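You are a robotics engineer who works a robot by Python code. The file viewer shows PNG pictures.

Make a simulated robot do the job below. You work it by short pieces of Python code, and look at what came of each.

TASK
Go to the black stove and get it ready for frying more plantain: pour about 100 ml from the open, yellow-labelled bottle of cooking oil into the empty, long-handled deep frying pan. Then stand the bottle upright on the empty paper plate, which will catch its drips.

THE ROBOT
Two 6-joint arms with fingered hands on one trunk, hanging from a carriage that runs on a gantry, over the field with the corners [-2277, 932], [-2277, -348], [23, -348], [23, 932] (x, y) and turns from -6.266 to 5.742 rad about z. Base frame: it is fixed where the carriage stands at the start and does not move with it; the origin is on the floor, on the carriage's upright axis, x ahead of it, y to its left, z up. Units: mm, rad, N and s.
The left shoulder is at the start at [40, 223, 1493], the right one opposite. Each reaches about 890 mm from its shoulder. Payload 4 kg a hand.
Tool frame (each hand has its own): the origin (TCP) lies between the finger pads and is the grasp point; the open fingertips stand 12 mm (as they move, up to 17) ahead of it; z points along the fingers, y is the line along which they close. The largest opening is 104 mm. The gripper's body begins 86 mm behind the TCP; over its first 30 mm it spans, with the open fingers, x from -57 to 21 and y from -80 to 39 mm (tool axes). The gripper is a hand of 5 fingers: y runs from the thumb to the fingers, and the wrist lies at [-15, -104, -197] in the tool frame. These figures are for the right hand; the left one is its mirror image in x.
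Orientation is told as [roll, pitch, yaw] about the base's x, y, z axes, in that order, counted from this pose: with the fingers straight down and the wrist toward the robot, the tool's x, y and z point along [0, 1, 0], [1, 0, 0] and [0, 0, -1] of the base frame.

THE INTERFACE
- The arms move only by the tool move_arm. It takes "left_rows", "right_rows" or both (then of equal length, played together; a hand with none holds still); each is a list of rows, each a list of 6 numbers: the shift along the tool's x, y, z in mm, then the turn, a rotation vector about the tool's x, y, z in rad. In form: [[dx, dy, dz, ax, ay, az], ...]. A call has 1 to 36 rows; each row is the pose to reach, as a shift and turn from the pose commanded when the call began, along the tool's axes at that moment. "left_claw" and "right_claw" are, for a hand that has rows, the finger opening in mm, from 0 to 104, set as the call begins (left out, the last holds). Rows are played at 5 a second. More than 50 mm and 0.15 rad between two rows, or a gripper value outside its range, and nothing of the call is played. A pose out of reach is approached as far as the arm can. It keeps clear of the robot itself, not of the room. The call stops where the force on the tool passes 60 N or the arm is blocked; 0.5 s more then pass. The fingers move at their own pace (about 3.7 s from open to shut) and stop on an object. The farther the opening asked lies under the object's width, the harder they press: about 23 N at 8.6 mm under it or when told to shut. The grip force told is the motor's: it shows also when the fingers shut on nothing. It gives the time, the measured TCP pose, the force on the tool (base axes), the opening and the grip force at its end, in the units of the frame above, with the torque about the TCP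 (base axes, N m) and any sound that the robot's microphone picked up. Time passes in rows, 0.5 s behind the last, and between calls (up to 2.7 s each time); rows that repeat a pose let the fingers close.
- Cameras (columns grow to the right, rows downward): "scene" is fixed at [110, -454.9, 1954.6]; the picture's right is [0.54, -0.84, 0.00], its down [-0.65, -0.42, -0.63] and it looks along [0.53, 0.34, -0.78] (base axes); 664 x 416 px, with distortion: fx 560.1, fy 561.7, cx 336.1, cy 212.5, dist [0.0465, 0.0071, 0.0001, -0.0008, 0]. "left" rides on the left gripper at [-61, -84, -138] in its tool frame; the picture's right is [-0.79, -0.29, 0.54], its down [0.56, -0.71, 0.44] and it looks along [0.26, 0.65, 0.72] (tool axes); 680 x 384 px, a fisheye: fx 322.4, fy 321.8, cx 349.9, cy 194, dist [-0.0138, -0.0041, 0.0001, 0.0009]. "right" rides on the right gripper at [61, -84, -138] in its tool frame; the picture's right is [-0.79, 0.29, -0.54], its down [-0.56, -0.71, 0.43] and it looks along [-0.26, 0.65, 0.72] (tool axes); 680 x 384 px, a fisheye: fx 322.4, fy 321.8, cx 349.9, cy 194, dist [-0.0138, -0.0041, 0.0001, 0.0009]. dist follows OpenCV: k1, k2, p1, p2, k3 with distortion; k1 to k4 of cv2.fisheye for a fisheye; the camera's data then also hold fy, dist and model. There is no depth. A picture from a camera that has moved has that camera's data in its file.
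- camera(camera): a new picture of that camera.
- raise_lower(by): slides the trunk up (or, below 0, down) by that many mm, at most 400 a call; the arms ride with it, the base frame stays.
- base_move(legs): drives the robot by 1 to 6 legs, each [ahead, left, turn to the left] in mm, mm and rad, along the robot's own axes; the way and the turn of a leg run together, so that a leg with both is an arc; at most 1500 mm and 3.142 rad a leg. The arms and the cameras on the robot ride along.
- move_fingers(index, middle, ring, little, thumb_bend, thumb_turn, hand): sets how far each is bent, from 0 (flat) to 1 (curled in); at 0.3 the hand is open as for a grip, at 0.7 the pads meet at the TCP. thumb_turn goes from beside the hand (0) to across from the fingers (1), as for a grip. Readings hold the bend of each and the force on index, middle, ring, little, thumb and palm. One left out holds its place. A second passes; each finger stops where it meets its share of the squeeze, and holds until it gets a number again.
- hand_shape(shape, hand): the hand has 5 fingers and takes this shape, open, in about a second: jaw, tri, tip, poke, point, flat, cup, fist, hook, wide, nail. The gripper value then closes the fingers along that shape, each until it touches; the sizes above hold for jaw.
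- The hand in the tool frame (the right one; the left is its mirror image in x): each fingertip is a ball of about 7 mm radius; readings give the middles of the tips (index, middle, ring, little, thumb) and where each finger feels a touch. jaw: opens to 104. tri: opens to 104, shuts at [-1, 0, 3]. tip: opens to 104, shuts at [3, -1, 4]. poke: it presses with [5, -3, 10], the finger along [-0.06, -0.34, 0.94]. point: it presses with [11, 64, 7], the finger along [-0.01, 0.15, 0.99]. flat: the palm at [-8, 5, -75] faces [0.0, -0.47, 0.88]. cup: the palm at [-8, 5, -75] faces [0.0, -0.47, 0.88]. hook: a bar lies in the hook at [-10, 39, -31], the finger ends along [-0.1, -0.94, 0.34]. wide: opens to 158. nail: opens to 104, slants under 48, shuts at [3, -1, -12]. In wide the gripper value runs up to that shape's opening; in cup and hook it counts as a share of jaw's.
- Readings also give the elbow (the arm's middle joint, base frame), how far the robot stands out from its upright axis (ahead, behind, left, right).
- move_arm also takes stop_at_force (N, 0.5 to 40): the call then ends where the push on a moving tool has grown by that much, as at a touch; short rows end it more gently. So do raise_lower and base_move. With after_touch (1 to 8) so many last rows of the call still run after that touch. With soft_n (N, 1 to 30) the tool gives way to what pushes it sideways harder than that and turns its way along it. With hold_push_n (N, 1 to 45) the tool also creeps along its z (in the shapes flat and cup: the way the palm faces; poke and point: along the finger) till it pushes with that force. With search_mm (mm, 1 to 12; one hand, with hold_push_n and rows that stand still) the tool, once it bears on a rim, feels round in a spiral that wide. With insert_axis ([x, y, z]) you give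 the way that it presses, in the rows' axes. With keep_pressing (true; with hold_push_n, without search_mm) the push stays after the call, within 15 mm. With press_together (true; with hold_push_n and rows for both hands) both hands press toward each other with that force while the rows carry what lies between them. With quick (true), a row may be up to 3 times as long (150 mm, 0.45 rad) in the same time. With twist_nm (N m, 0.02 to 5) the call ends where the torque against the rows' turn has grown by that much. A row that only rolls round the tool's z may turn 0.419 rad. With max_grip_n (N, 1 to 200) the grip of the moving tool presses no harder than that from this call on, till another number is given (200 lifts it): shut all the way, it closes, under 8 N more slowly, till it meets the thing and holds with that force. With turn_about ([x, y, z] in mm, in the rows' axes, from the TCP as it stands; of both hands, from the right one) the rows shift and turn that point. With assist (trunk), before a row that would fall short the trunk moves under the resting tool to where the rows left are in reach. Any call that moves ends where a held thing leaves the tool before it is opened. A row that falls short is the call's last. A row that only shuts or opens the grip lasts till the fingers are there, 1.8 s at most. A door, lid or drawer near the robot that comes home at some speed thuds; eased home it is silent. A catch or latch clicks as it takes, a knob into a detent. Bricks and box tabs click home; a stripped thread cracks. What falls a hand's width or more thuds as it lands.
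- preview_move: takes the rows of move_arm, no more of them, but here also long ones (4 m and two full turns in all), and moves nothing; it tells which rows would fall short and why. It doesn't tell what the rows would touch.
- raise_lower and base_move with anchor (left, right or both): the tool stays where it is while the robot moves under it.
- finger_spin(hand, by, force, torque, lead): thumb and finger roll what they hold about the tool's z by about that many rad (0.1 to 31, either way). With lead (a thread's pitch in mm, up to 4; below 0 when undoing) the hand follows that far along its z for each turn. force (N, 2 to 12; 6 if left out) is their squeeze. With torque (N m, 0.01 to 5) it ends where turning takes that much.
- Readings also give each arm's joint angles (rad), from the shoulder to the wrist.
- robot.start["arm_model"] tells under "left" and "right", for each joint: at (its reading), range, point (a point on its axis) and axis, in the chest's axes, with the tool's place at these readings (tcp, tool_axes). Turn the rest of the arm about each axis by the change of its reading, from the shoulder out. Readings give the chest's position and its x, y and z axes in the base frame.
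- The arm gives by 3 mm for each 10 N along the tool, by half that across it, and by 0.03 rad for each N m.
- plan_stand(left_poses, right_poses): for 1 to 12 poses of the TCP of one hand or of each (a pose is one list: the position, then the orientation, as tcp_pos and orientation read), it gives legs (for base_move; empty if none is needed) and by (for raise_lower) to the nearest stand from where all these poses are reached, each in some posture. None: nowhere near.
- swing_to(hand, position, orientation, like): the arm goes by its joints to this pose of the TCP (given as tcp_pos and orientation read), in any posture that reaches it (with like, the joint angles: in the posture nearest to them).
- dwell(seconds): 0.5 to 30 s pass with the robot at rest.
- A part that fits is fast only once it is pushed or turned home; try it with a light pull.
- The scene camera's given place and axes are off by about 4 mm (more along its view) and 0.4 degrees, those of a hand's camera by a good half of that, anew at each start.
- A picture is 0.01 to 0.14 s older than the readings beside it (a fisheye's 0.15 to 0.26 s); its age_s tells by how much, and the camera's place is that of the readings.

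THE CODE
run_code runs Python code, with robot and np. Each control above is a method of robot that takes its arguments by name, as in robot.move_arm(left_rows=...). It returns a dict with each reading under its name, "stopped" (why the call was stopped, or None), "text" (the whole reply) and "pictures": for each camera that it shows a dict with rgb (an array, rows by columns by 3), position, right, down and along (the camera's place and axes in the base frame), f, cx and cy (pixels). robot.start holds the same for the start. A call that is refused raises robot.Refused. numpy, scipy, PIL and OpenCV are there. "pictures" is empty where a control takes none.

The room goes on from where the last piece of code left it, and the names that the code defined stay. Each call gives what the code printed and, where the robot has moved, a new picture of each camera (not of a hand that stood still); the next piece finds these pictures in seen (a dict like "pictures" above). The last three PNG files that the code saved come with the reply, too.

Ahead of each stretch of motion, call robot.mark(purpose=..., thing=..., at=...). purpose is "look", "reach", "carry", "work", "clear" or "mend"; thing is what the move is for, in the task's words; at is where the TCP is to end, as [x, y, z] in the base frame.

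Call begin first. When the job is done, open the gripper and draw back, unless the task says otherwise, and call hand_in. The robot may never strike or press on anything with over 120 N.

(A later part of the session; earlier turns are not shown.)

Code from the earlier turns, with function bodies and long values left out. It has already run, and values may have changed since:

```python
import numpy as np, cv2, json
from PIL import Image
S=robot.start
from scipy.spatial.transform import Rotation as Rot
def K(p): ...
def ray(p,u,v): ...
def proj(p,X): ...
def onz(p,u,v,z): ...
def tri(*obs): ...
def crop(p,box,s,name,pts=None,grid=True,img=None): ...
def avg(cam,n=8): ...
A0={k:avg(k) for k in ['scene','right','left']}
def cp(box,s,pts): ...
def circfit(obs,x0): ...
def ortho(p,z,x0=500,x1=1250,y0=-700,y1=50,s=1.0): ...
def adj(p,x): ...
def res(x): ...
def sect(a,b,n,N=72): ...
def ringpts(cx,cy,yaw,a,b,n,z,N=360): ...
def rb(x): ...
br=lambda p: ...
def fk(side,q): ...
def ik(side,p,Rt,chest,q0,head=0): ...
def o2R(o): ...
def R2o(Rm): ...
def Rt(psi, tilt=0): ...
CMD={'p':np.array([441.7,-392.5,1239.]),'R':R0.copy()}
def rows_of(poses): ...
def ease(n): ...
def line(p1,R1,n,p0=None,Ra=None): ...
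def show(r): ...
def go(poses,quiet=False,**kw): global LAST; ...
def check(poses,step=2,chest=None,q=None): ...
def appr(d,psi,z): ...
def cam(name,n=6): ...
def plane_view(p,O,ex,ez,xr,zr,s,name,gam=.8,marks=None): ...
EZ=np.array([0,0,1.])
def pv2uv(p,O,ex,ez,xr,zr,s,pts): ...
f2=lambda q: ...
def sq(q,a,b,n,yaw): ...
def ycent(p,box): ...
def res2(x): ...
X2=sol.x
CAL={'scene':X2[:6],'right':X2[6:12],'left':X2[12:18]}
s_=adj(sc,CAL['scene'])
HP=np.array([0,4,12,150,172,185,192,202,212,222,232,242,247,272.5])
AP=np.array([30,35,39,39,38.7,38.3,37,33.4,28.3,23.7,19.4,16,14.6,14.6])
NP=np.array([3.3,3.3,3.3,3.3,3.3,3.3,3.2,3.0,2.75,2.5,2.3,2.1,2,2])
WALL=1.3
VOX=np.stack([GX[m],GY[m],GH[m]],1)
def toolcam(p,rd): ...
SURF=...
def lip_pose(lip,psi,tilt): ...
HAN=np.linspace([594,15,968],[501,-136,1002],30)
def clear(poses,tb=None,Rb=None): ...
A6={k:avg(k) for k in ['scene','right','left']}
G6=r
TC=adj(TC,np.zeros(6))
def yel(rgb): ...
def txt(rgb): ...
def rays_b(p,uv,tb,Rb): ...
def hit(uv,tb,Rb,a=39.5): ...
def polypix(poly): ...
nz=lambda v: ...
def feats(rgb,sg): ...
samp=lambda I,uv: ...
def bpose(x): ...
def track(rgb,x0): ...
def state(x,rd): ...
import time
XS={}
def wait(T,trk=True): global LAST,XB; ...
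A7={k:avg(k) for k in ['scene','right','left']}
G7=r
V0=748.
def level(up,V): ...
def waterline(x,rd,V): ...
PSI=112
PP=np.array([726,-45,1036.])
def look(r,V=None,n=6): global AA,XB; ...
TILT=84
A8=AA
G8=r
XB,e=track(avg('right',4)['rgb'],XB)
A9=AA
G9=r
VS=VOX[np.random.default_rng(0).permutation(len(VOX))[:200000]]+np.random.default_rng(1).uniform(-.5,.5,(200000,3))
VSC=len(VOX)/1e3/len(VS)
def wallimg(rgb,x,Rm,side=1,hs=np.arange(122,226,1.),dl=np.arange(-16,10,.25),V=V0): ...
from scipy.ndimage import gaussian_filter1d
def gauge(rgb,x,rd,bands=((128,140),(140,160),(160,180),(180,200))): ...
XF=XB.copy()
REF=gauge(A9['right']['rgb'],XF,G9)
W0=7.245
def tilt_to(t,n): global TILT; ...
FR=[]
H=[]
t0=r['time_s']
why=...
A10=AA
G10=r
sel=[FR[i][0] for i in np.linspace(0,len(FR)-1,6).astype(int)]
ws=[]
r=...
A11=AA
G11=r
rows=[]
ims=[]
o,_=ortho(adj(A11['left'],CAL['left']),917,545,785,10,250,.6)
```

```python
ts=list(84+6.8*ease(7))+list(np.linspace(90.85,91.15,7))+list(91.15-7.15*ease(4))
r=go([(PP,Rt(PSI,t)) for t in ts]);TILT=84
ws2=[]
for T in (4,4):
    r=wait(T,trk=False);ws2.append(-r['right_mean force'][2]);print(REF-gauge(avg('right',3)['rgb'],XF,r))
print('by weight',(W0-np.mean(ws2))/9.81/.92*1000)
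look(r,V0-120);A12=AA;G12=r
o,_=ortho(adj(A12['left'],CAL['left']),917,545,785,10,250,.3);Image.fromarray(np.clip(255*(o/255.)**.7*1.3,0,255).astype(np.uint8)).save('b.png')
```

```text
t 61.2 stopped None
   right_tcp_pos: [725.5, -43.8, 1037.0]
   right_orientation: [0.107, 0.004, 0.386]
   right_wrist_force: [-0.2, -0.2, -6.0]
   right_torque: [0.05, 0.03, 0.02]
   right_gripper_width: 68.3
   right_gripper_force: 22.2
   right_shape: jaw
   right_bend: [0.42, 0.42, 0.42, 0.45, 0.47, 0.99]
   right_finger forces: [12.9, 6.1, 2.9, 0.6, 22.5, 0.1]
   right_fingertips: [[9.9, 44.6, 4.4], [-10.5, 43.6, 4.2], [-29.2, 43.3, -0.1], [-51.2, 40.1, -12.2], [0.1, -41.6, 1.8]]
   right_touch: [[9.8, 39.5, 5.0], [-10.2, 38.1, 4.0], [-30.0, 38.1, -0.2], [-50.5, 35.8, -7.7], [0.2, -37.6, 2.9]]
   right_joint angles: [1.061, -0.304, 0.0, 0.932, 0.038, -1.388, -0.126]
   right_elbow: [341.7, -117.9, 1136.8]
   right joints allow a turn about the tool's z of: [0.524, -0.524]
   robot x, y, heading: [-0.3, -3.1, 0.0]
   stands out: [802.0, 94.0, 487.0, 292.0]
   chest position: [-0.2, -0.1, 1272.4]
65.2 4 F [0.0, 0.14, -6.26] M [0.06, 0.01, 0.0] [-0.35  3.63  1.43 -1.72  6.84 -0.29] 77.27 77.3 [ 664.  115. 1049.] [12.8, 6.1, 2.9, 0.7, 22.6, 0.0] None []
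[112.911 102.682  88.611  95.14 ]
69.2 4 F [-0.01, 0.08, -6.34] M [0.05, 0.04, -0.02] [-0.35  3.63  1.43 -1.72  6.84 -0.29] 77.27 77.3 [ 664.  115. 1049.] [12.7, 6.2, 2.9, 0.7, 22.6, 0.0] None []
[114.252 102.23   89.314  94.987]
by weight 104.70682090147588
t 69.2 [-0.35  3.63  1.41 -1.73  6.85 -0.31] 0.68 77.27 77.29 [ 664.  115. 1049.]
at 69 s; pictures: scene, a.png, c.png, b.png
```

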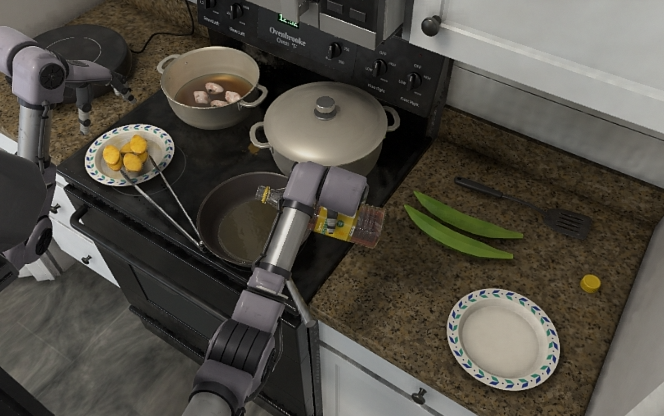

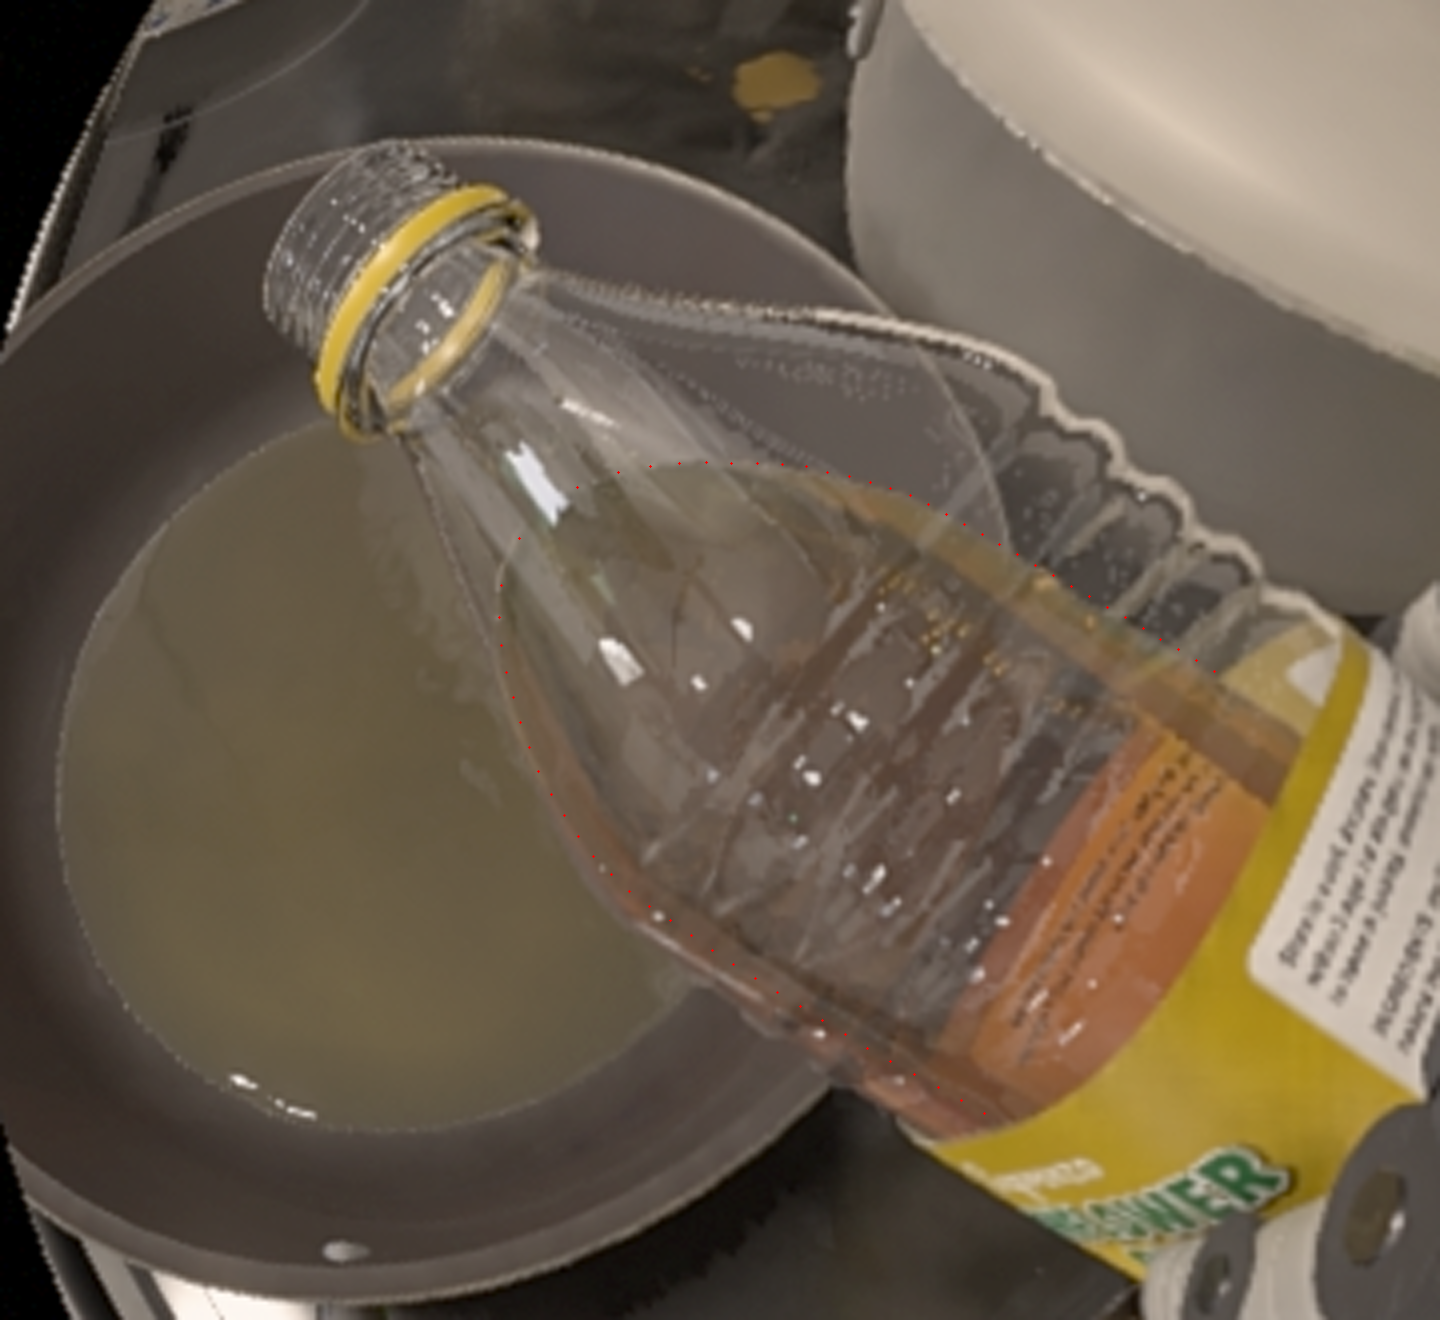

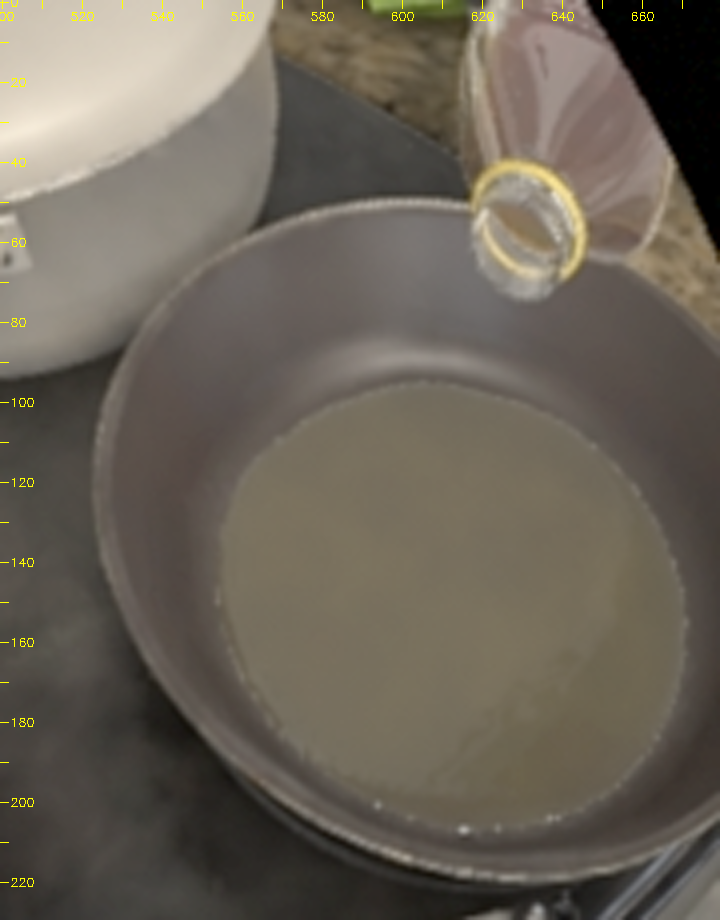

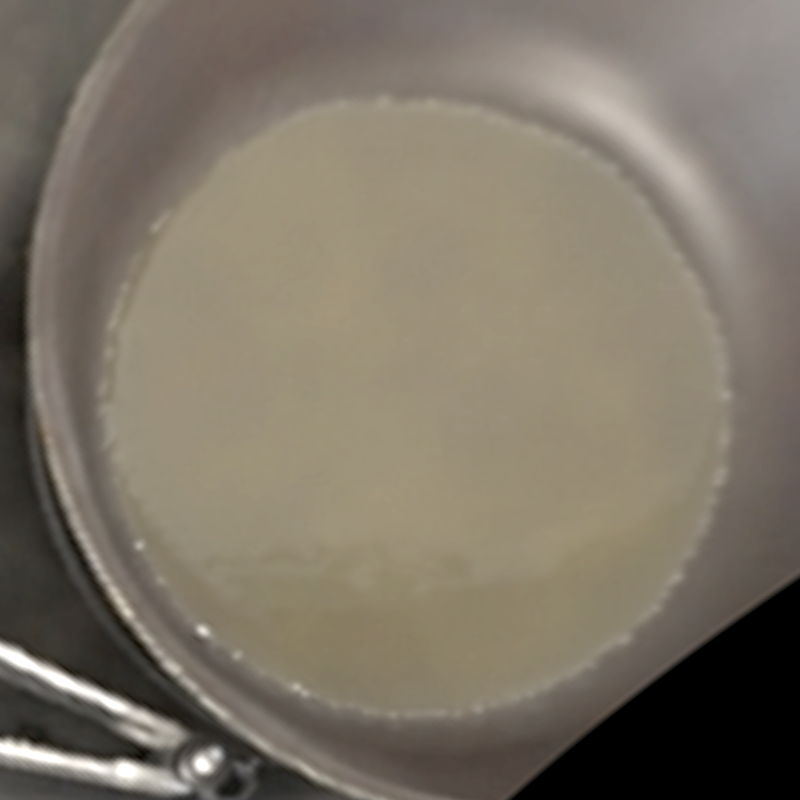

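```python
PL=X2[23:25].copy();print(PL)
def upright(x,psi,zbase):
    tb,Rb=bpose(x);Rm=Rot.from_euler('z',np.radians(psi-90)).as_matrix()@Rb.T
    return np.r_[PL,zbase]-Rm@tb,Rm
PSI2=38
pe,Re=upright(XB,PSI2,945);print(pe,R2o(Re))
sm=lambda t:np.clip(t,0,1)**2*(3-2*np.clip(t,0,1))
dR=Rot.from_matrix(Rt(PSI2,6.85).T@Re).as_rotvec()
path=[];N=34
for t in np.arange(1,N+1)/N:
    s=sm(t);p=PP+(pe-PP)*s;p[2]+=34*np.sin(np.pi*sm(t*.5+.5*t)**.8)**.7 if 0<s<1 else 0;p[0]-=22*np.sin(np.pi*s)
    k=sm((t-.12)/.88)
    path.append((p,Rt(PSI+(PSI2-PSI)*k,84+(6.85-84)*sm(t/.62))@Rot.from_rotvec(dR*k).as_matrix()))
tb,Rb=bpose(XB);print(clear(path,tb,Rb).T);q=check(path,2)
print('cam/handle',min(np.linalg.norm(HAN-(p+Rm@np.array(c)),axis=1).min() for p,Rm in path for c in ([61,-84,-138],[-15,-104,-197],[-15,-60,-130])))
print(robot.preview_move(right_rows=rows_of(path))['text'])
pd,Rd=upright(XB,PSI2,910);u=np.array([np.cos(np.radians(PSI2)),np.sin(np.radians(PSI2)),0])
check([(pd,Rd),(pd-u*40,Rd),(pd-u*70+[-10,0,15],Rd),(pd-u*70+[-90,0,60],Rd)],1,q=q)
```

```text
[ 716.586 -448.928]
[ 705.731 -453.445 1048.841] [ 1.456  0.009 -0.875]
[[ 22.  27.  33.  40.  48.  57.  68.  79.  92. 106. 120. 135. 149. 163.
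  177. 191. 204. 218. 232. 247. 263. 280. 296. 312. 327. 341. 354. 366.
  376. 385. 392. 397. 400. 401.]
 [ 76.  78.  81.  85.  91.  98. 107. 115. 123. 130. 136. 142. 147. 152.
  158. 164. 171. 180. 189. 200. 211. 222. 233. 245. 256. 266. 276. 285.
  293. 300. 306. 310. 312. 313.]
 [ 57.  58.  58.  58.  57.  56.  54.  52.  51.  50.  49.  49.  50.  51.
   52.  54.  55.  57.  57.  57.  57.  55.  53.  51.  49.  47.  45.  43.
   41.  39.  37.  35.  34.  33.]]
0 [ 726.  -46. 1039.] [ 1.06 -0.3   0.    0.95  0.05 -1.4  -0.12] 0.0 elb [ 341. -121. 1137.] wr [ 643. -120. 1233.]
2 [ 724.  -54. 1045.] [ 1.06 -0.26  0.    0.97  0.13 -1.43 -0.11] 0.0 elb [ 345. -133. 1137.] wr [ 646. -139. 1237.]
4 [ 721.  -69. 1052.] [ 1.06 -0.2   0.    1.    0.28 -1.48 -0.08] 0.0 elb [ 349. -156. 1135.] wr [ 650. -174. 1236.]
6 [ 716.  -90. 1059.] [ 1.05 -0.11  0.    1.04  0.47 -1.52 -0.  ] 0.0 elb [ 351. -186. 1128.] wr [ 652. -219. 1230.]
8 [ 711. -116. 1065.] [ 1.01 -0.01  0.    1.1   0.67 -1.52  0.11] 0.0 elb [ 348. -221. 1116.] wr [ 648. -269. 1215.]
10 [ 706. -146. 1070.] [ 0.95  0.1   0.    1.16  0.88 -1.49  0.24] 0.0 elb [ 336. -259. 1098.] wr [ 636. -319. 1193.]
12 [ 701. -178. 1073.] [ 0.86  0.21  0.    1.23  1.08 -1.39  0.36] 0.0 elb [ 315. -296. 1077.] wr [ 617. -364. 1166.]
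14 [ 696. -213. 1075.] [ 0.77  0.32  0.    1.3   1.25 -1.26  0.46] 0.0 elb [ 289. -330. 1058.] wr [ 593. -402. 1137.]
16 [ 694. -249. 1076.] [ 0.67  0.4   0.    1.35  1.38 -1.09  0.53] 0.0 elb [ 260. -358. 1043.] wr [ 567. -430. 1111.]
18 [ 693. -285. 1075.] [ 0.59  0.47  0.    1.4   1.45 -0.93  0.59] 0.0 elb [ 235. -380. 1034.] wr [ 544. -451. 1091.]
20 [ 694. -320. 1073.] [ 0.52  0.52  0.    1.44  1.44 -0.79  0.65] 0.0 elb [ 215. -395. 1029.] wr [ 525. -467. 1081.]
22 [ 695. -353. 1069.] [ 0.48  0.55  0.    1.48  1.36 -0.68  0.75] 0.0 elb [ 201. -404. 1026.] wr [ 510. -478. 1078.]
24 [ 698. -383. 1065.] [ 0.44  0.57  0.    1.49  1.24 -0.59  0.86] 0.0 elb [ 192. -408. 1023.] wr [ 500. -486. 1074.]
26 [ 701. -409. 1061.] [ 0.42  0.57  0.    1.48  1.12 -0.52  0.97] 0.0 elb [ 187. -408. 1020.] wr [ 493. -492. 1070.]
28 [ 703. -430. 1057.] [ 0.41  0.56  0.    1.47  1.   -0.47  1.08] 0.0 elb [ 185. -406. 1018.] wr [ 490. -496. 1066.]
30 [ 705. -444. 1053.] [ 0.41  0.55  0.    1.45  0.9  -0.43  1.15] 0.0 elb [ 184. -404. 1016.] wr [ 488. -499. 1062.]
32 [ 706. -452. 1050.] [ 0.41  0.55  0.    1.43  0.85 -0.41  1.2 ] 0.0 elb [ 184. -402. 1015.] wr [ 487. -500. 1059.]
33 [ 706. -453. 1049.] [ 0.41  0.55  0.    1.43  0.84 -0.4   1.2 ] 0.0 elb [ 184. -402. 1015.] wr [ 487. -500. 1058.]
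cam/handle 214.44595362838191
every row is in reach
right fingertips at the last pose, as now bent (base frame): [[739.0, -483.0, 1057.0], [737.0, -485.0, 1037.0], [731.0, -488.0, 1018.0], [718.0, -494.0, 999.0], [682.0, -419.0, 1048.0]]
0 [ 706. -453. 1014.] [ 0.4   0.53  0.    1.36  0.96 -0.35  1.05] 0.0 elb [ 183. -396. 1010.] wr [ 487. -500. 1023.]
1 [ 674. -478. 1014.] [ 0.29  0.63  0.    1.44  1.03 -0.31  1.09] 0.0 elb [ 150. -426. 1015.] wr [ 456. -525. 1023.]
2 [ 641. -497. 1029.] [ 0.17  0.75  0.    1.55  1.   -0.26  1.26] 0.0 elb [ 112. -457. 1028.] wr [ 422. -543. 1038.]
3 [ 561. -497. 1074.] [-0.15  0.99  0.    1.64 -0.13  0.    2.61] 13.6 elb [  41. -510. 1080.] wr [ 355. -545. 1084.]
at 69 s; pictures: scene
```

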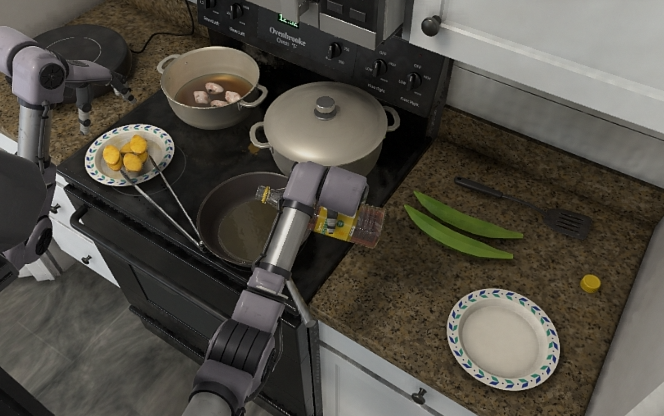

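```python
robot.mark(purpose='carry',thing='bottle of cooking oil, to the empty paper plate',at=pd.round().tolist())
r=go(path)
A13={k:avg(k) for k in ['scene','right']};G13=r
XB,e=track(A13['right']['rgb'],XB);print(XB,e,state(XB,r))
tb,Rb=bpose(XB);Rm=o2R(r['right_orientation']);print('base',r['right_tcp_pos']+Rm@tb,'axis',Rm@Rb[:,2])
crop(A13['right'],(0,0,680,384),2,'b.png',grid=False,pts=proj(TC,(SURF@Rb.T+tb)[np.isin(SURF[:,2],[0,55.4,134.2,272.5])]))
crop(A13['scene'],(420,220,600,416),5,'a.png',pts=proj(s_,(SURF@Rb.T+tb)[np.isin(SURF[:,2],[0,134.2,272.5])]@Rm.T+r['right_tcp_pos']))
```

```text
t 76.3 stopped None
   right_tcp_pos: [706.6, -453.4, 1048.2]
   right_orientation: [1.452, 0.009, -0.873]
   right_wrist_force: [-0.5, 0.1, -6.2]
   right_torque: [-0.04, 0.04, -0.01]
   right_gripper_width: 67.6
   right_gripper_force: 20.4
   right_shape: jaw
   right_bend: [0.42, 0.42, 0.42, 0.46, 0.47, 1.0]
   right_finger forces: [10.7, 5.9, 2.6, 2.7, 21.6, 0.1]
   right_fingertips: [[9.6, 43.0, 4.2], [-9.5, 43.3, 3.9], [-31.0, 43.5, -0.1], [-51.5, 39.7, -12.4], [-3.3, -42.1, 2.7]]
   right_touch: [[9.4, 37.9, 5.2], [-9.8, 38.4, 4.7], [-29.6, 38.9, 1.1], [-51.0, 35.6, -9.4], [-2.9, -37.3, 3.3]]
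   right_joint angles: [0.412, 0.545, 0.0, 1.421, 0.85, -0.405, 1.185]
   right_elbow: [186.1, -398.2, 1016.3]
   right joints allow a turn about the tool's z of: [1.92, -0.175]
   robot x, y, heading: [-0.3, -3.1, 0.0]
   stands out: [748.0, 94.0, 488.0, 545.0]
   chest position: [-0.2, 0.1, 1272.3]
[-2.216  2.774  0.433 -1.177  6.515 -2.54 ] 0.5897739975676767 {'tilt': np.float64(2.27), 'tiltfk': np.float64(2.28), 'lip': array([ 724., -434., 1215.])}
base [ 717.669 -452.545  942.599] axis [-0.017  0.036  0.999]
at 76 s; pictures: scene, right, b.png, a.png
```

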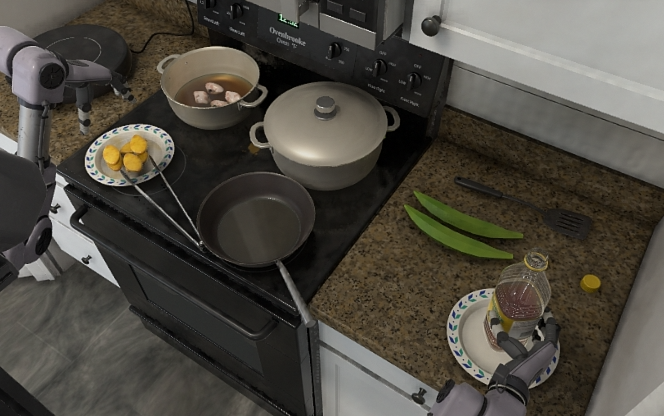

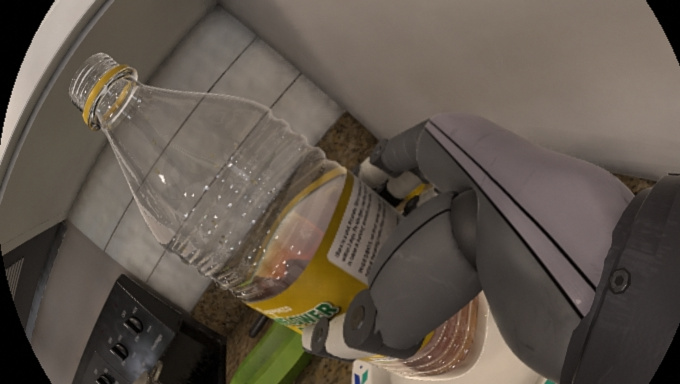

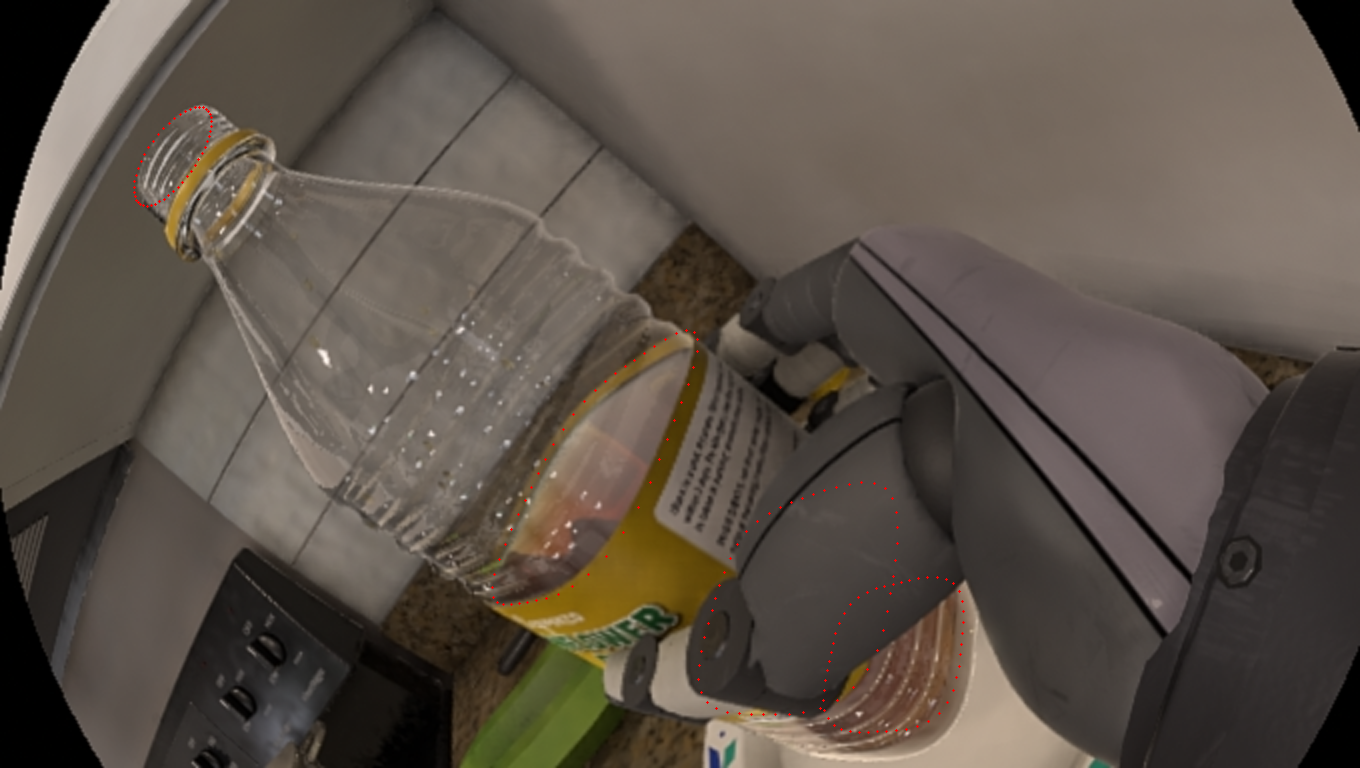

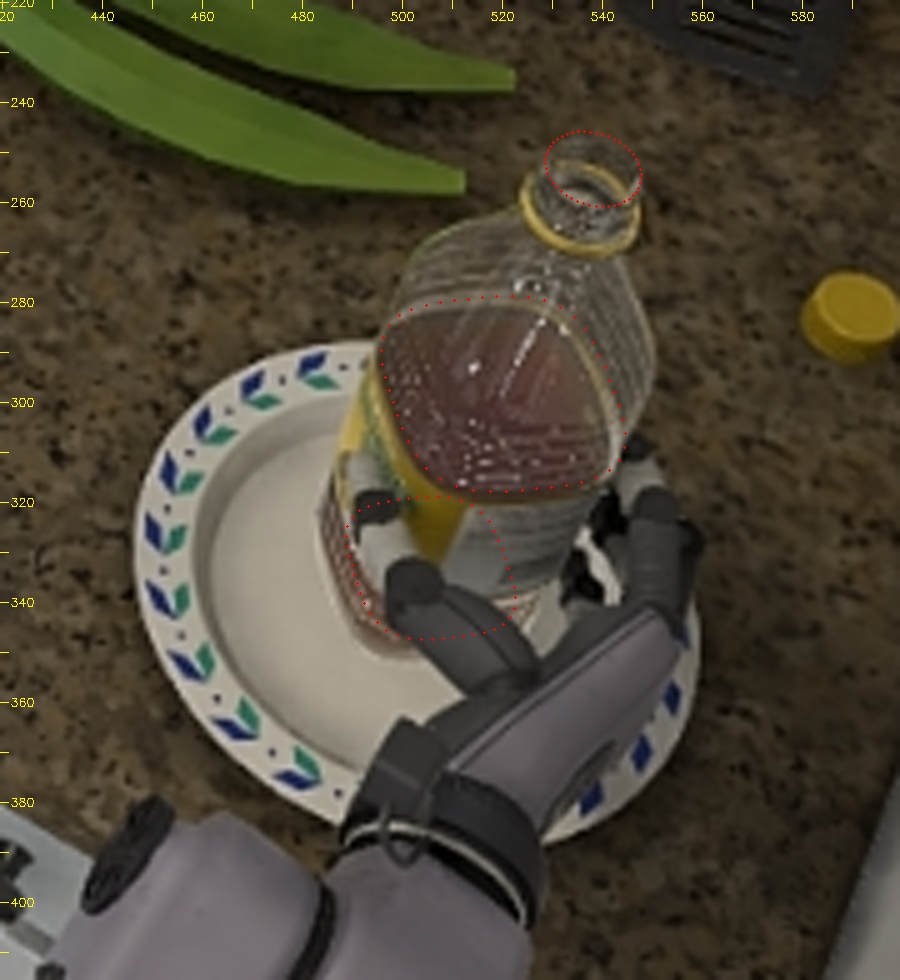

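```python
p1_,Rd=upright(XB,PSI2,916)
pa,Ra=CMD['p'].copy(),CMD['R'].copy();rv=Rot.from_matrix(Ra.T@Rd).as_rotvec()
path=[(pa+(p1_-pa)*s,Ra@Rot.from_rotvec(rv*s).as_matrix()) for s in (.07,.21,.38,.55,.71,.84,.93,1)]
path+=[(p1_-[0,0,1.2*i],Rd) for i in range(1,11)]
r=go(path,stop_at_force=3.5)
r=wait(1.0)
tb,Rb=bpose(XB);Rm=o2R(r['right_orientation']);print('base',r['right_tcp_pos']+Rm@tb,'axis',Rm@Rb[:,2])
A14={k:avg(k,4) for k in ['scene','right']}
crop(A14['scene'],(420,220,600,416),5,'a.png')
```

```text
t 79.9 stopped stopped in row 16 (right hand): the force on the tool changed by as much as was asked; the commanded pose now lies on the row's line, as far along as the tool got
   right_tcp_pos: [708.0, -452.8, 1015.3]
   right_orientation: [1.46, 0.044, -0.882]
   right_wrist_force: [0.6, -0.4, -2.5]
   right_torque: [-0.06, -0.03, 0.02]
   right_gripper_width: 67.6
   right_gripper_force: 20.6
   right_shape: jaw
   right_bend: [0.42, 0.42, 0.42, 0.46, 0.47, 1.0]
   right_finger forces: [10.7, 6.0, 2.6, 2.5, 21.4, 0.0]
   right_fingertips: [[9.6, 43.0, 4.2], [-9.5, 43.3, 3.9], [-30.2, 42.6, -0.4], [-51.6, 38.7, -11.9], [-2.0, -42.0, 2.6]]
   right_touch: [[9.0, 39.3, 5.1], [-10.1, 38.2, 4.8], [-29.6, 38.6, 1.9], [-50.3, 36.6, -8.7], [-2.7, -38.5, 3.0]]
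   right_joint angles: [0.408, 0.52, 0.0, 1.36, 0.909, -0.37, 1.122]
   right_elbow: [187.2, -394.8, 1011.4]
   right joints allow a turn about the tool's z of: [1.745, 0.0]
   robot x, y, heading: [-0.3, -3.1, 0.0]
   stands out: [750.0, 94.0, 487.0, 544.0]
   chest position: [-0.0, -0.1, 1272.3]
   stopped in row 16 (right hand): the force on the tool changed by as much as was asked; the commanded pose now lies on the row's line, as far along as the tool got
code24:34: RuntimeWarning: invalid value encountered in arccos
  return dict(tilt=round(np.degrees(np.arccos(ax[2])),2),tiltfk=round(np.degrees(np.arccos((Rj@Rb[:,2])[2])),2),lip=(np.array(rd['right_tcp_pos'])+Rm@(tb+Rb@LIP)).round())
80.9 1.0 F [-0.17, -0.15, -3.62] M [-0.08, -0.02, 0.0] [-1.82  2.75  0.46 -1.3   6.77 -2.29] 0.16 nan [ 728. -440. 1183.] [10.8, 6.1, 2.7, 2.7, 21.4, 0.0] None []
base [ 717.426 -447.999  910.05 ] axis [-0.002 -0.002  1.   ]
at 81 s; pictures: scene, right, a.png
```

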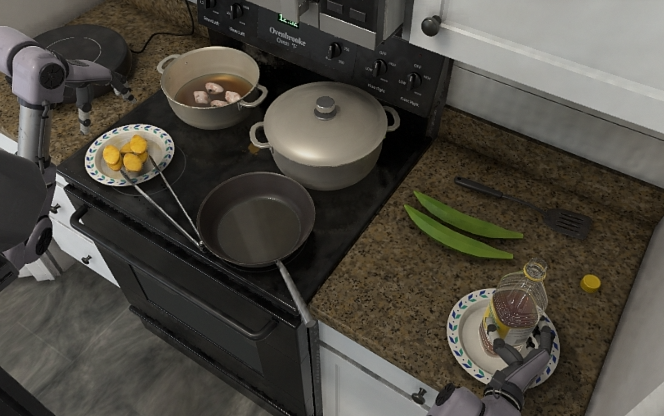

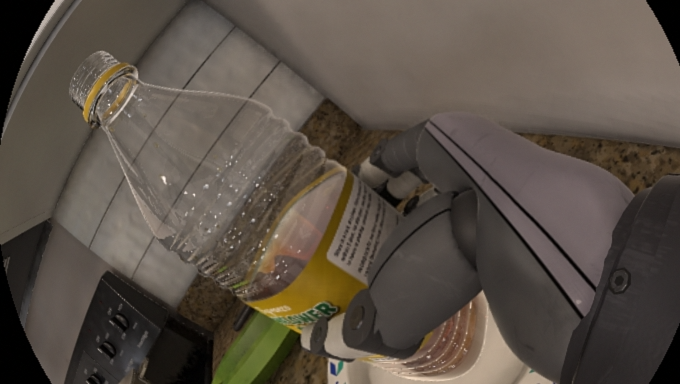

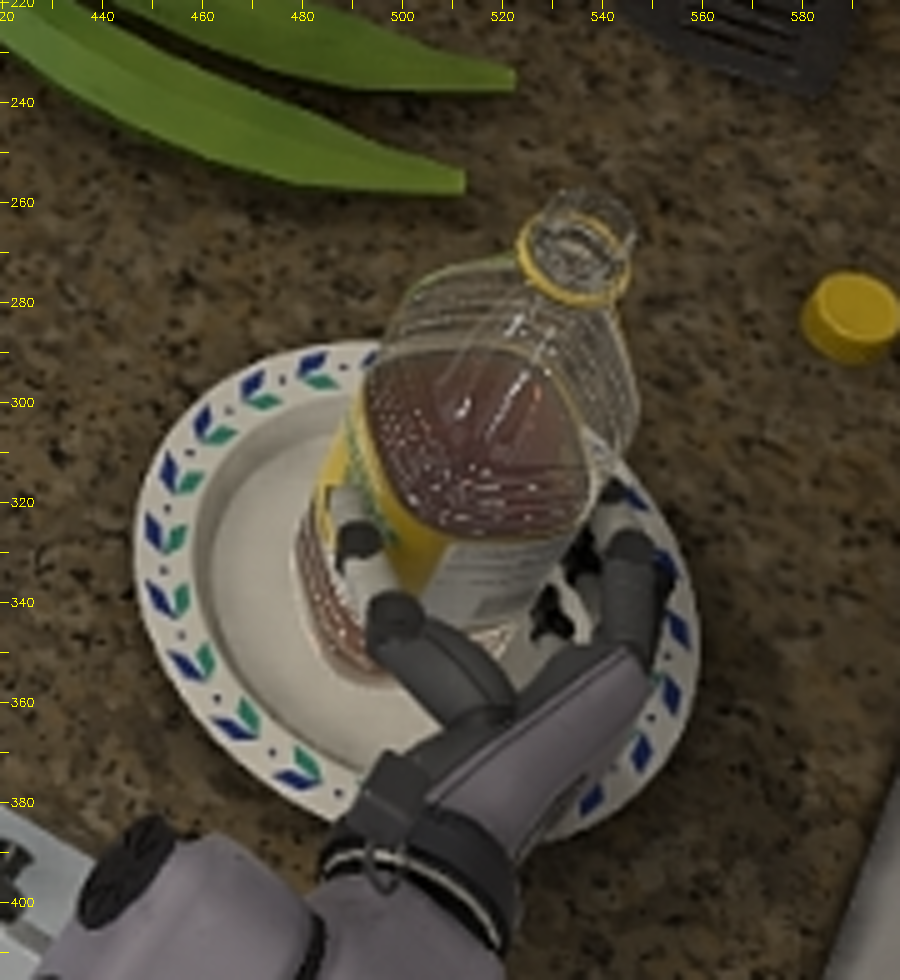

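```python
CMD['R']=Rd;pa=CMD['p']-[0,0,1.0]
ctrl=np.array([pa,pa-u*85+[0,0,8],pa-u*90+[-40,10,45],[535,-440,1130]])
Rend=Rt(48,28);rv=Rot.from_matrix(Rd.T@Rend).as_rotvec()
back=[(np.array([(1-s)**3,3*s*(1-s)**2,3*s*s*(1-s),s**3])@ctrl,Rd@Rot.from_rotvec(rv*sm((s-.15)/.85)).as_matrix()) for s in ease(16)]
hp=np.array(S['right_fingertips']+[[11,53,-12],[11,45,-37],[0,-51,-19],[-31,53,-15],[-55,48,-32]])
print([round(min(sq(((hp@Rm.T+p)[:,:2]-[717.4,-448]).T,39.5,39.5,3.3,np.radians(PSI2)))-8) for p,Rm in back])
check(back,1);print(robot.preview_move(right_rows=rows_of(back))['text'])
```

```text
[5, 7, 10, 12, 18, 26, 35, 44, 51, 58, 63, 66, 70, 73, 76, 77]
0 [ 706. -455. 1015.] [ 0.4   0.52  0.    1.37  0.9  -0.36  1.14] 0.0 elb [ 183. -395. 1009.] wr [ 487. -499. 1026.]
1 [ 699. -459. 1015.] [ 0.38  0.54  0.    1.39  0.91 -0.36  1.16] 0.0 elb [ 177. -401. 1010.] wr [ 481. -503. 1027.]
2 [ 690. -466. 1017.] [ 0.35  0.57  0.    1.42  0.92 -0.35  1.18] 0.0 elb [ 167. -409. 1010.] wr [ 471. -510. 1029.]
3 [ 678. -473. 1020.] [ 0.31  0.61  0.    1.45  0.92 -0.34  1.22] 0.0 elb [ 154. -420. 1012.] wr [ 459. -517. 1032.]
4 [ 665. -480. 1025.] [ 0.26  0.65  0.    1.5   0.91 -0.33  1.27] 0.0 elb [ 139. -432. 1016.] wr [ 446. -525. 1038.]
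5 [ 650. -485. 1031.] [ 0.21  0.71  0.    1.55  0.9  -0.34  1.33] 0.0 elb [ 123. -447. 1023.] wr [ 432. -532. 1049.]
6 [ 635. -488. 1039.] [ 0.15  0.78  0.    1.61  0.88 -0.36  1.39] 0.0 elb [ 108. -465. 1035.] wr [ 419. -538. 1065.]
7 [ 620. -488. 1049.] [ 0.1   0.86  0.    1.68  0.86 -0.38  1.45] 0.0 elb [  92. -483. 1051.] wr [ 406. -542. 1085.]
8 [ 605. -485. 1060.] [ 0.03  0.95  0.    1.75  0.83 -0.4   1.53] 0.0 elb [  77. -503. 1073.] wr [ 394. -543. 1108.]
9 [ 590. -480. 1073.] [-0.04  1.06  0.    1.82  0.79 -0.4   1.64] 0.0 elb [  63. -523. 1103.] wr [ 383. -540. 1131.]
10 [ 576. -472. 1086.] [-0.15  1.2   0.    1.88  0.69 -0.35  1.83] 0.0 elb [  52. -544. 1144.] wr [ 372. -535. 1153.]
11 [ 563. -463. 1099.] [-0.39  1.47  0.    1.75 -0.29 -0.07  3.  ] 0.9 elb [  55. -566. 1230.] wr [ 362. -527. 1172.]
12 [ 552. -455. 1111.] [-0.4   1.51  0.    1.78 -0.27 -0.08  3.  ] 15.0 elb [  60. -567. 1241.] wr [ 365. -519. 1181.]
13 [ 543. -447. 1121.] [-0.32  1.45  0.    1.94  0.28 -0.26  2.4 ] 25.2 elb [  55. -565. 1223.] wr [ 366. -506. 1191.]
14 [ 537. -442. 1128.] [-0.29  1.43  0.    1.98  0.35 -0.32  2.32] 31.2 elb [  55. -564. 1219.] wr [ 366. -497. 1197.]
15 [ 535. -440. 1130.] [-0.28  1.43  0.    1.99  0.36 -0.34  2.31] 33.3 elb [  56. -564. 1217.] wr [ 366. -494. 1200.]
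right hand would fall short: row 12, 13, 14, 15, 16 (row 12: the arm can't take that pose from this posture; short by 4.0 mm and 0.0 rad; the last pose is in reach with the trunk moved by 100.0 mm; with assist the robot looks for a place from which the rows are in reach)
right fingertips at the last pose, as now bent (base frame): [[572.0, -463.0, 1136.0], [566.0, -470.0, 1120.0], [558.0, -479.0, 1104.0], [541.0, -492.0, 1091.0], [505.0, -411.0, 1127.0]]
at 81 s; pictures: scene
```

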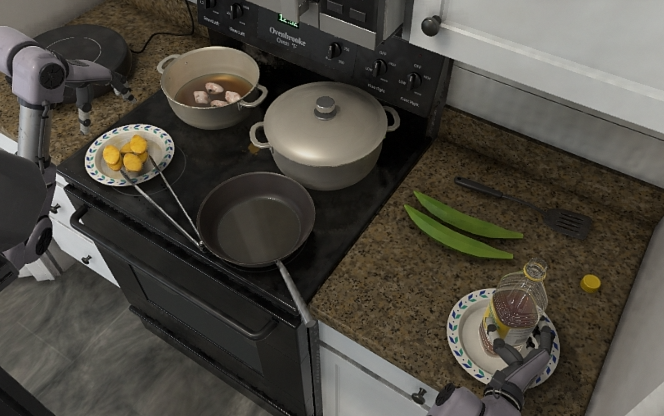

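```python
ctrl=np.array([pa,pa-u*85+[0,0,6],pa-u*85+[-55,25,15],[535,-375,1045]])
Rend=Rt(56,18);rv=Rot.from_matrix(Rd.T@Rend).as_rotvec()
back=[(np.array([(1-s)**3,3*s*(1-s)**2,3*s*s*(1-s),s**3])@ctrl,Rd@Rot.from_rotvec(rv*sm((s-.15)/.85)).as_matrix()) for s in ease(16)]
print([round(min(sq(((hp@Rm.T+p)[:,:2]-[717.4,-448]).T,39.5,39.5,3.3,np.radians(PSI2)))-8) for p,Rm in back])
check(back,1);print(robot.preview_move(right_rows=rows_of(back))['text'])
```

```text
[5, 7, 9, 11, 15, 22, 29, 35, 39, 40, 41, 46, 55, 65, 73, 76]
0 [ 706. -455. 1015.] [ 0.4   0.52  0.    1.37  0.9  -0.36  1.14] 0.0 elb [ 183. -395. 1009.] wr [ 487. -499. 1026.]
1 [ 699. -459. 1015.] [ 0.38  0.54  0.    1.39  0.91 -0.36  1.15] 0.0 elb [ 177. -401. 1009.] wr [ 480. -503. 1027.]
2 [ 690. -465. 1016.] [ 0.34  0.57  0.    1.41  0.92 -0.35  1.18] 0.0 elb [ 166. -409. 1010.] wr [ 471. -510. 1028.]
3 [ 677. -472. 1017.] [ 0.3   0.6   0.    1.45  0.92 -0.34  1.22] 0.0 elb [ 153. -419. 1011.] wr [ 458. -516. 1029.]
4 [ 663. -477. 1019.] [ 0.25  0.65  0.    1.5   0.93 -0.32  1.25] 0.0 elb [ 137. -431. 1014.] wr [ 445. -523. 1031.]
5 [ 648. -479. 1021.] [ 0.2   0.7   0.    1.55  0.96 -0.31  1.26] 0.0 elb [ 121. -445. 1020.] wr [ 430. -530. 1036.]
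6 [ 632. -478. 1023.] [ 0.14  0.76  0.    1.6   1.02 -0.31  1.25] 0.0 elb [ 104. -461. 1030.] wr [ 416. -536. 1042.]
7 [ 616. -473. 1026.] [ 0.08  0.83  0.    1.66  1.08 -0.3   1.23] 0.0 elb [  88. -477. 1043.] wr [ 403. -540. 1050.]
8 [ 600. -464. 1029.] [ 0.01  0.9   0.    1.72  1.13 -0.3   1.22] 0.0 elb [  73. -492. 1058.] wr [ 391. -540. 1058.]
9 [ 585. -451. 1032.] [-0.05  0.96  0.    1.78  1.14 -0.28  1.24] 0.0 elb [  60. -504. 1073.] wr [ 381. -536. 1067.]
10 [ 571. -435. 1035.] [-0.11  1.    0.    1.85  1.09 -0.26  1.3 ] 0.0 elb [  50. -513. 1085.] wr [ 371. -527. 1075.]
11 [ 559. -418. 1038.] [-0.16  1.03  0.    1.91  0.99 -0.25  1.4 ] 0.0 elb [  41. -518. 1092.] wr [ 362. -515. 1081.]
12 [ 549. -402. 1041.] [-0.21  1.04  0.    1.96  0.87 -0.24  1.52] 0.0 elb [  34. -519. 1095.] wr [ 354. -501. 1086.]
13 [ 542. -388. 1043.] [-0.24  1.03  0.    2.    0.75 -0.25  1.62] 0.0 elb [  28. -518. 1093.] wr [ 347. -489. 1089.]
14 [ 537. -379. 1044.] [-0.25  1.02  0.    2.03  0.68 -0.26  1.68] 0.0 elb [  24. -516. 1090.] wr [ 343. -479. 1091.]
15 [ 535. -375. 1045.] [-0.26  1.01  0.    2.04  0.65 -0.26  1.7 ] 0.0 elb [  23. -515. 1089.] wr [ 341. -476. 1092.]
every row is in reach
right fingertips at the last pose, as now bent (base frame): [[574.0, -394.0, 1053.0], [571.0, -398.0, 1035.0], [566.0, -407.0, 1017.0], [552.0, -419.0, 1001.0], [501.0, -350.0, 1043.0]]
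at 81 s; pictures: scene
```

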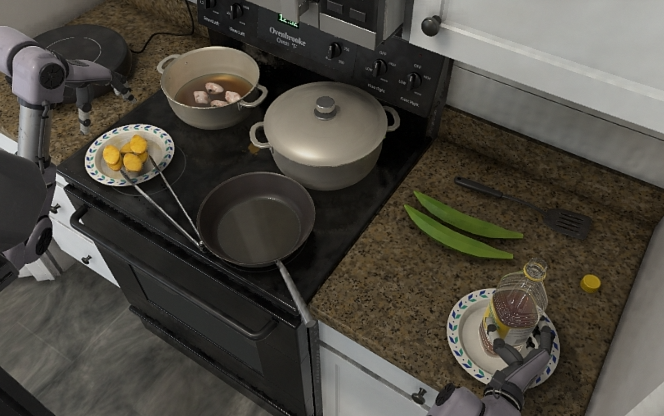

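```python
ctrl=np.array([pa,pa-u*75+[0,0,6],pa-u*75+[-60,35,15],[535,-370,1045]])
back=[(np.array([(1-s)**3,3*s*(1-s)**2,3*s*s*(1-s),s**3])@ctrl,Rd@Rot.from_rotvec(rv*sm((s-.15)/.85)).as_matrix()) for s in ease(17)]
cl=[round(min(sq(((hp@Rm.T+p)[:,:2]-[717.4,-448]).T,39.5,39.5,3.3,np.radians(PSI2)))-8) for p,Rm in back];print(cl)
pv=robot.preview_move(right_rows=rows_of(back))['text'];print(pv)
robot.mark(purpose='clear',thing='bottle of cooking oil',at=[535,-370,1045])
r=go([(pa,Rd)]*5,right_claw=104)
if r['right_gripper_width']>101 and max(r['right_finger forces'])<.5 and pv.startswith('every') and min(cl)>=4:
    r=go(back)
A15={k:avg(k) for k in ['scene','right','left']}
crop(A15['scene'],(0,0,664,416),2,'a.png',grid=False)
d=np.abs(A15['scene']['rgb'].astype(int)-A0['scene']['rgb'].astype(int));Image.fromarray(cv2.resize(np.clip(d*4,0,255).astype(np.uint8),None,fx=2,fy=2)).save('b.png')
```

```text
[5, 6, 8, 9, 10, 13, 19, 24, 28, 31, 33, 38, 47, 58, 69, 76, 78]
every row is in reach
right fingertips at the last pose, as now bent (base frame): [[574.0, -389.0, 1053.0], [571.0, -393.0, 1035.0], [565.0, -402.0, 1017.0], [552.0, -414.0, 1001.0], [501.0, -345.0, 1043.0]]
t 83.1 stopped None
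   right_tcp_pos: [708.4, -452.5, 1013.4]
   right_orientation: [1.459, 0.046, -0.882]
   right_wrist_force: [-0.1, -0.2, -0.1]
   right_mean force: [-0.58, -0.05, 0.05]
   right_torque: [0.01, 0.03, -0.02]
   right_gripper_width: 97.7
   right_gripper_force: 0.0
   right_shape: jaw
   right_bend: [0.3, 0.3, 0.3, 0.31, 0.35, 0.98]
   right_finger forces: [0.0, 0.1, 0.0, 0.0, 0.0, 0.0]
   right_fingertips: [[10.8, 57.8, 2.6], [-10.0, 59.1, 3.9], [-30.7, 59.9, -0.2], [-55.2, 55.7, -18.3], [0.1, -59.1, 0.4]]
   right_joint angles: [0.405, 0.518, 0.0, 1.36, 0.911, -0.368, 1.122]
   right_elbow: [186.3, -391.5, 1009.4]
   right joints allow a turn about the tool's z of: [1.745, 0.0]
   robot x, y, heading: [-0.3, -3.1, 0.0]
   stands out: [758.0, 94.0, 487.0, 544.0]
   chest position: [0.1, -0.2, 1272.4]
at 85 s; pictures: scene, right, a.png, b.png
```

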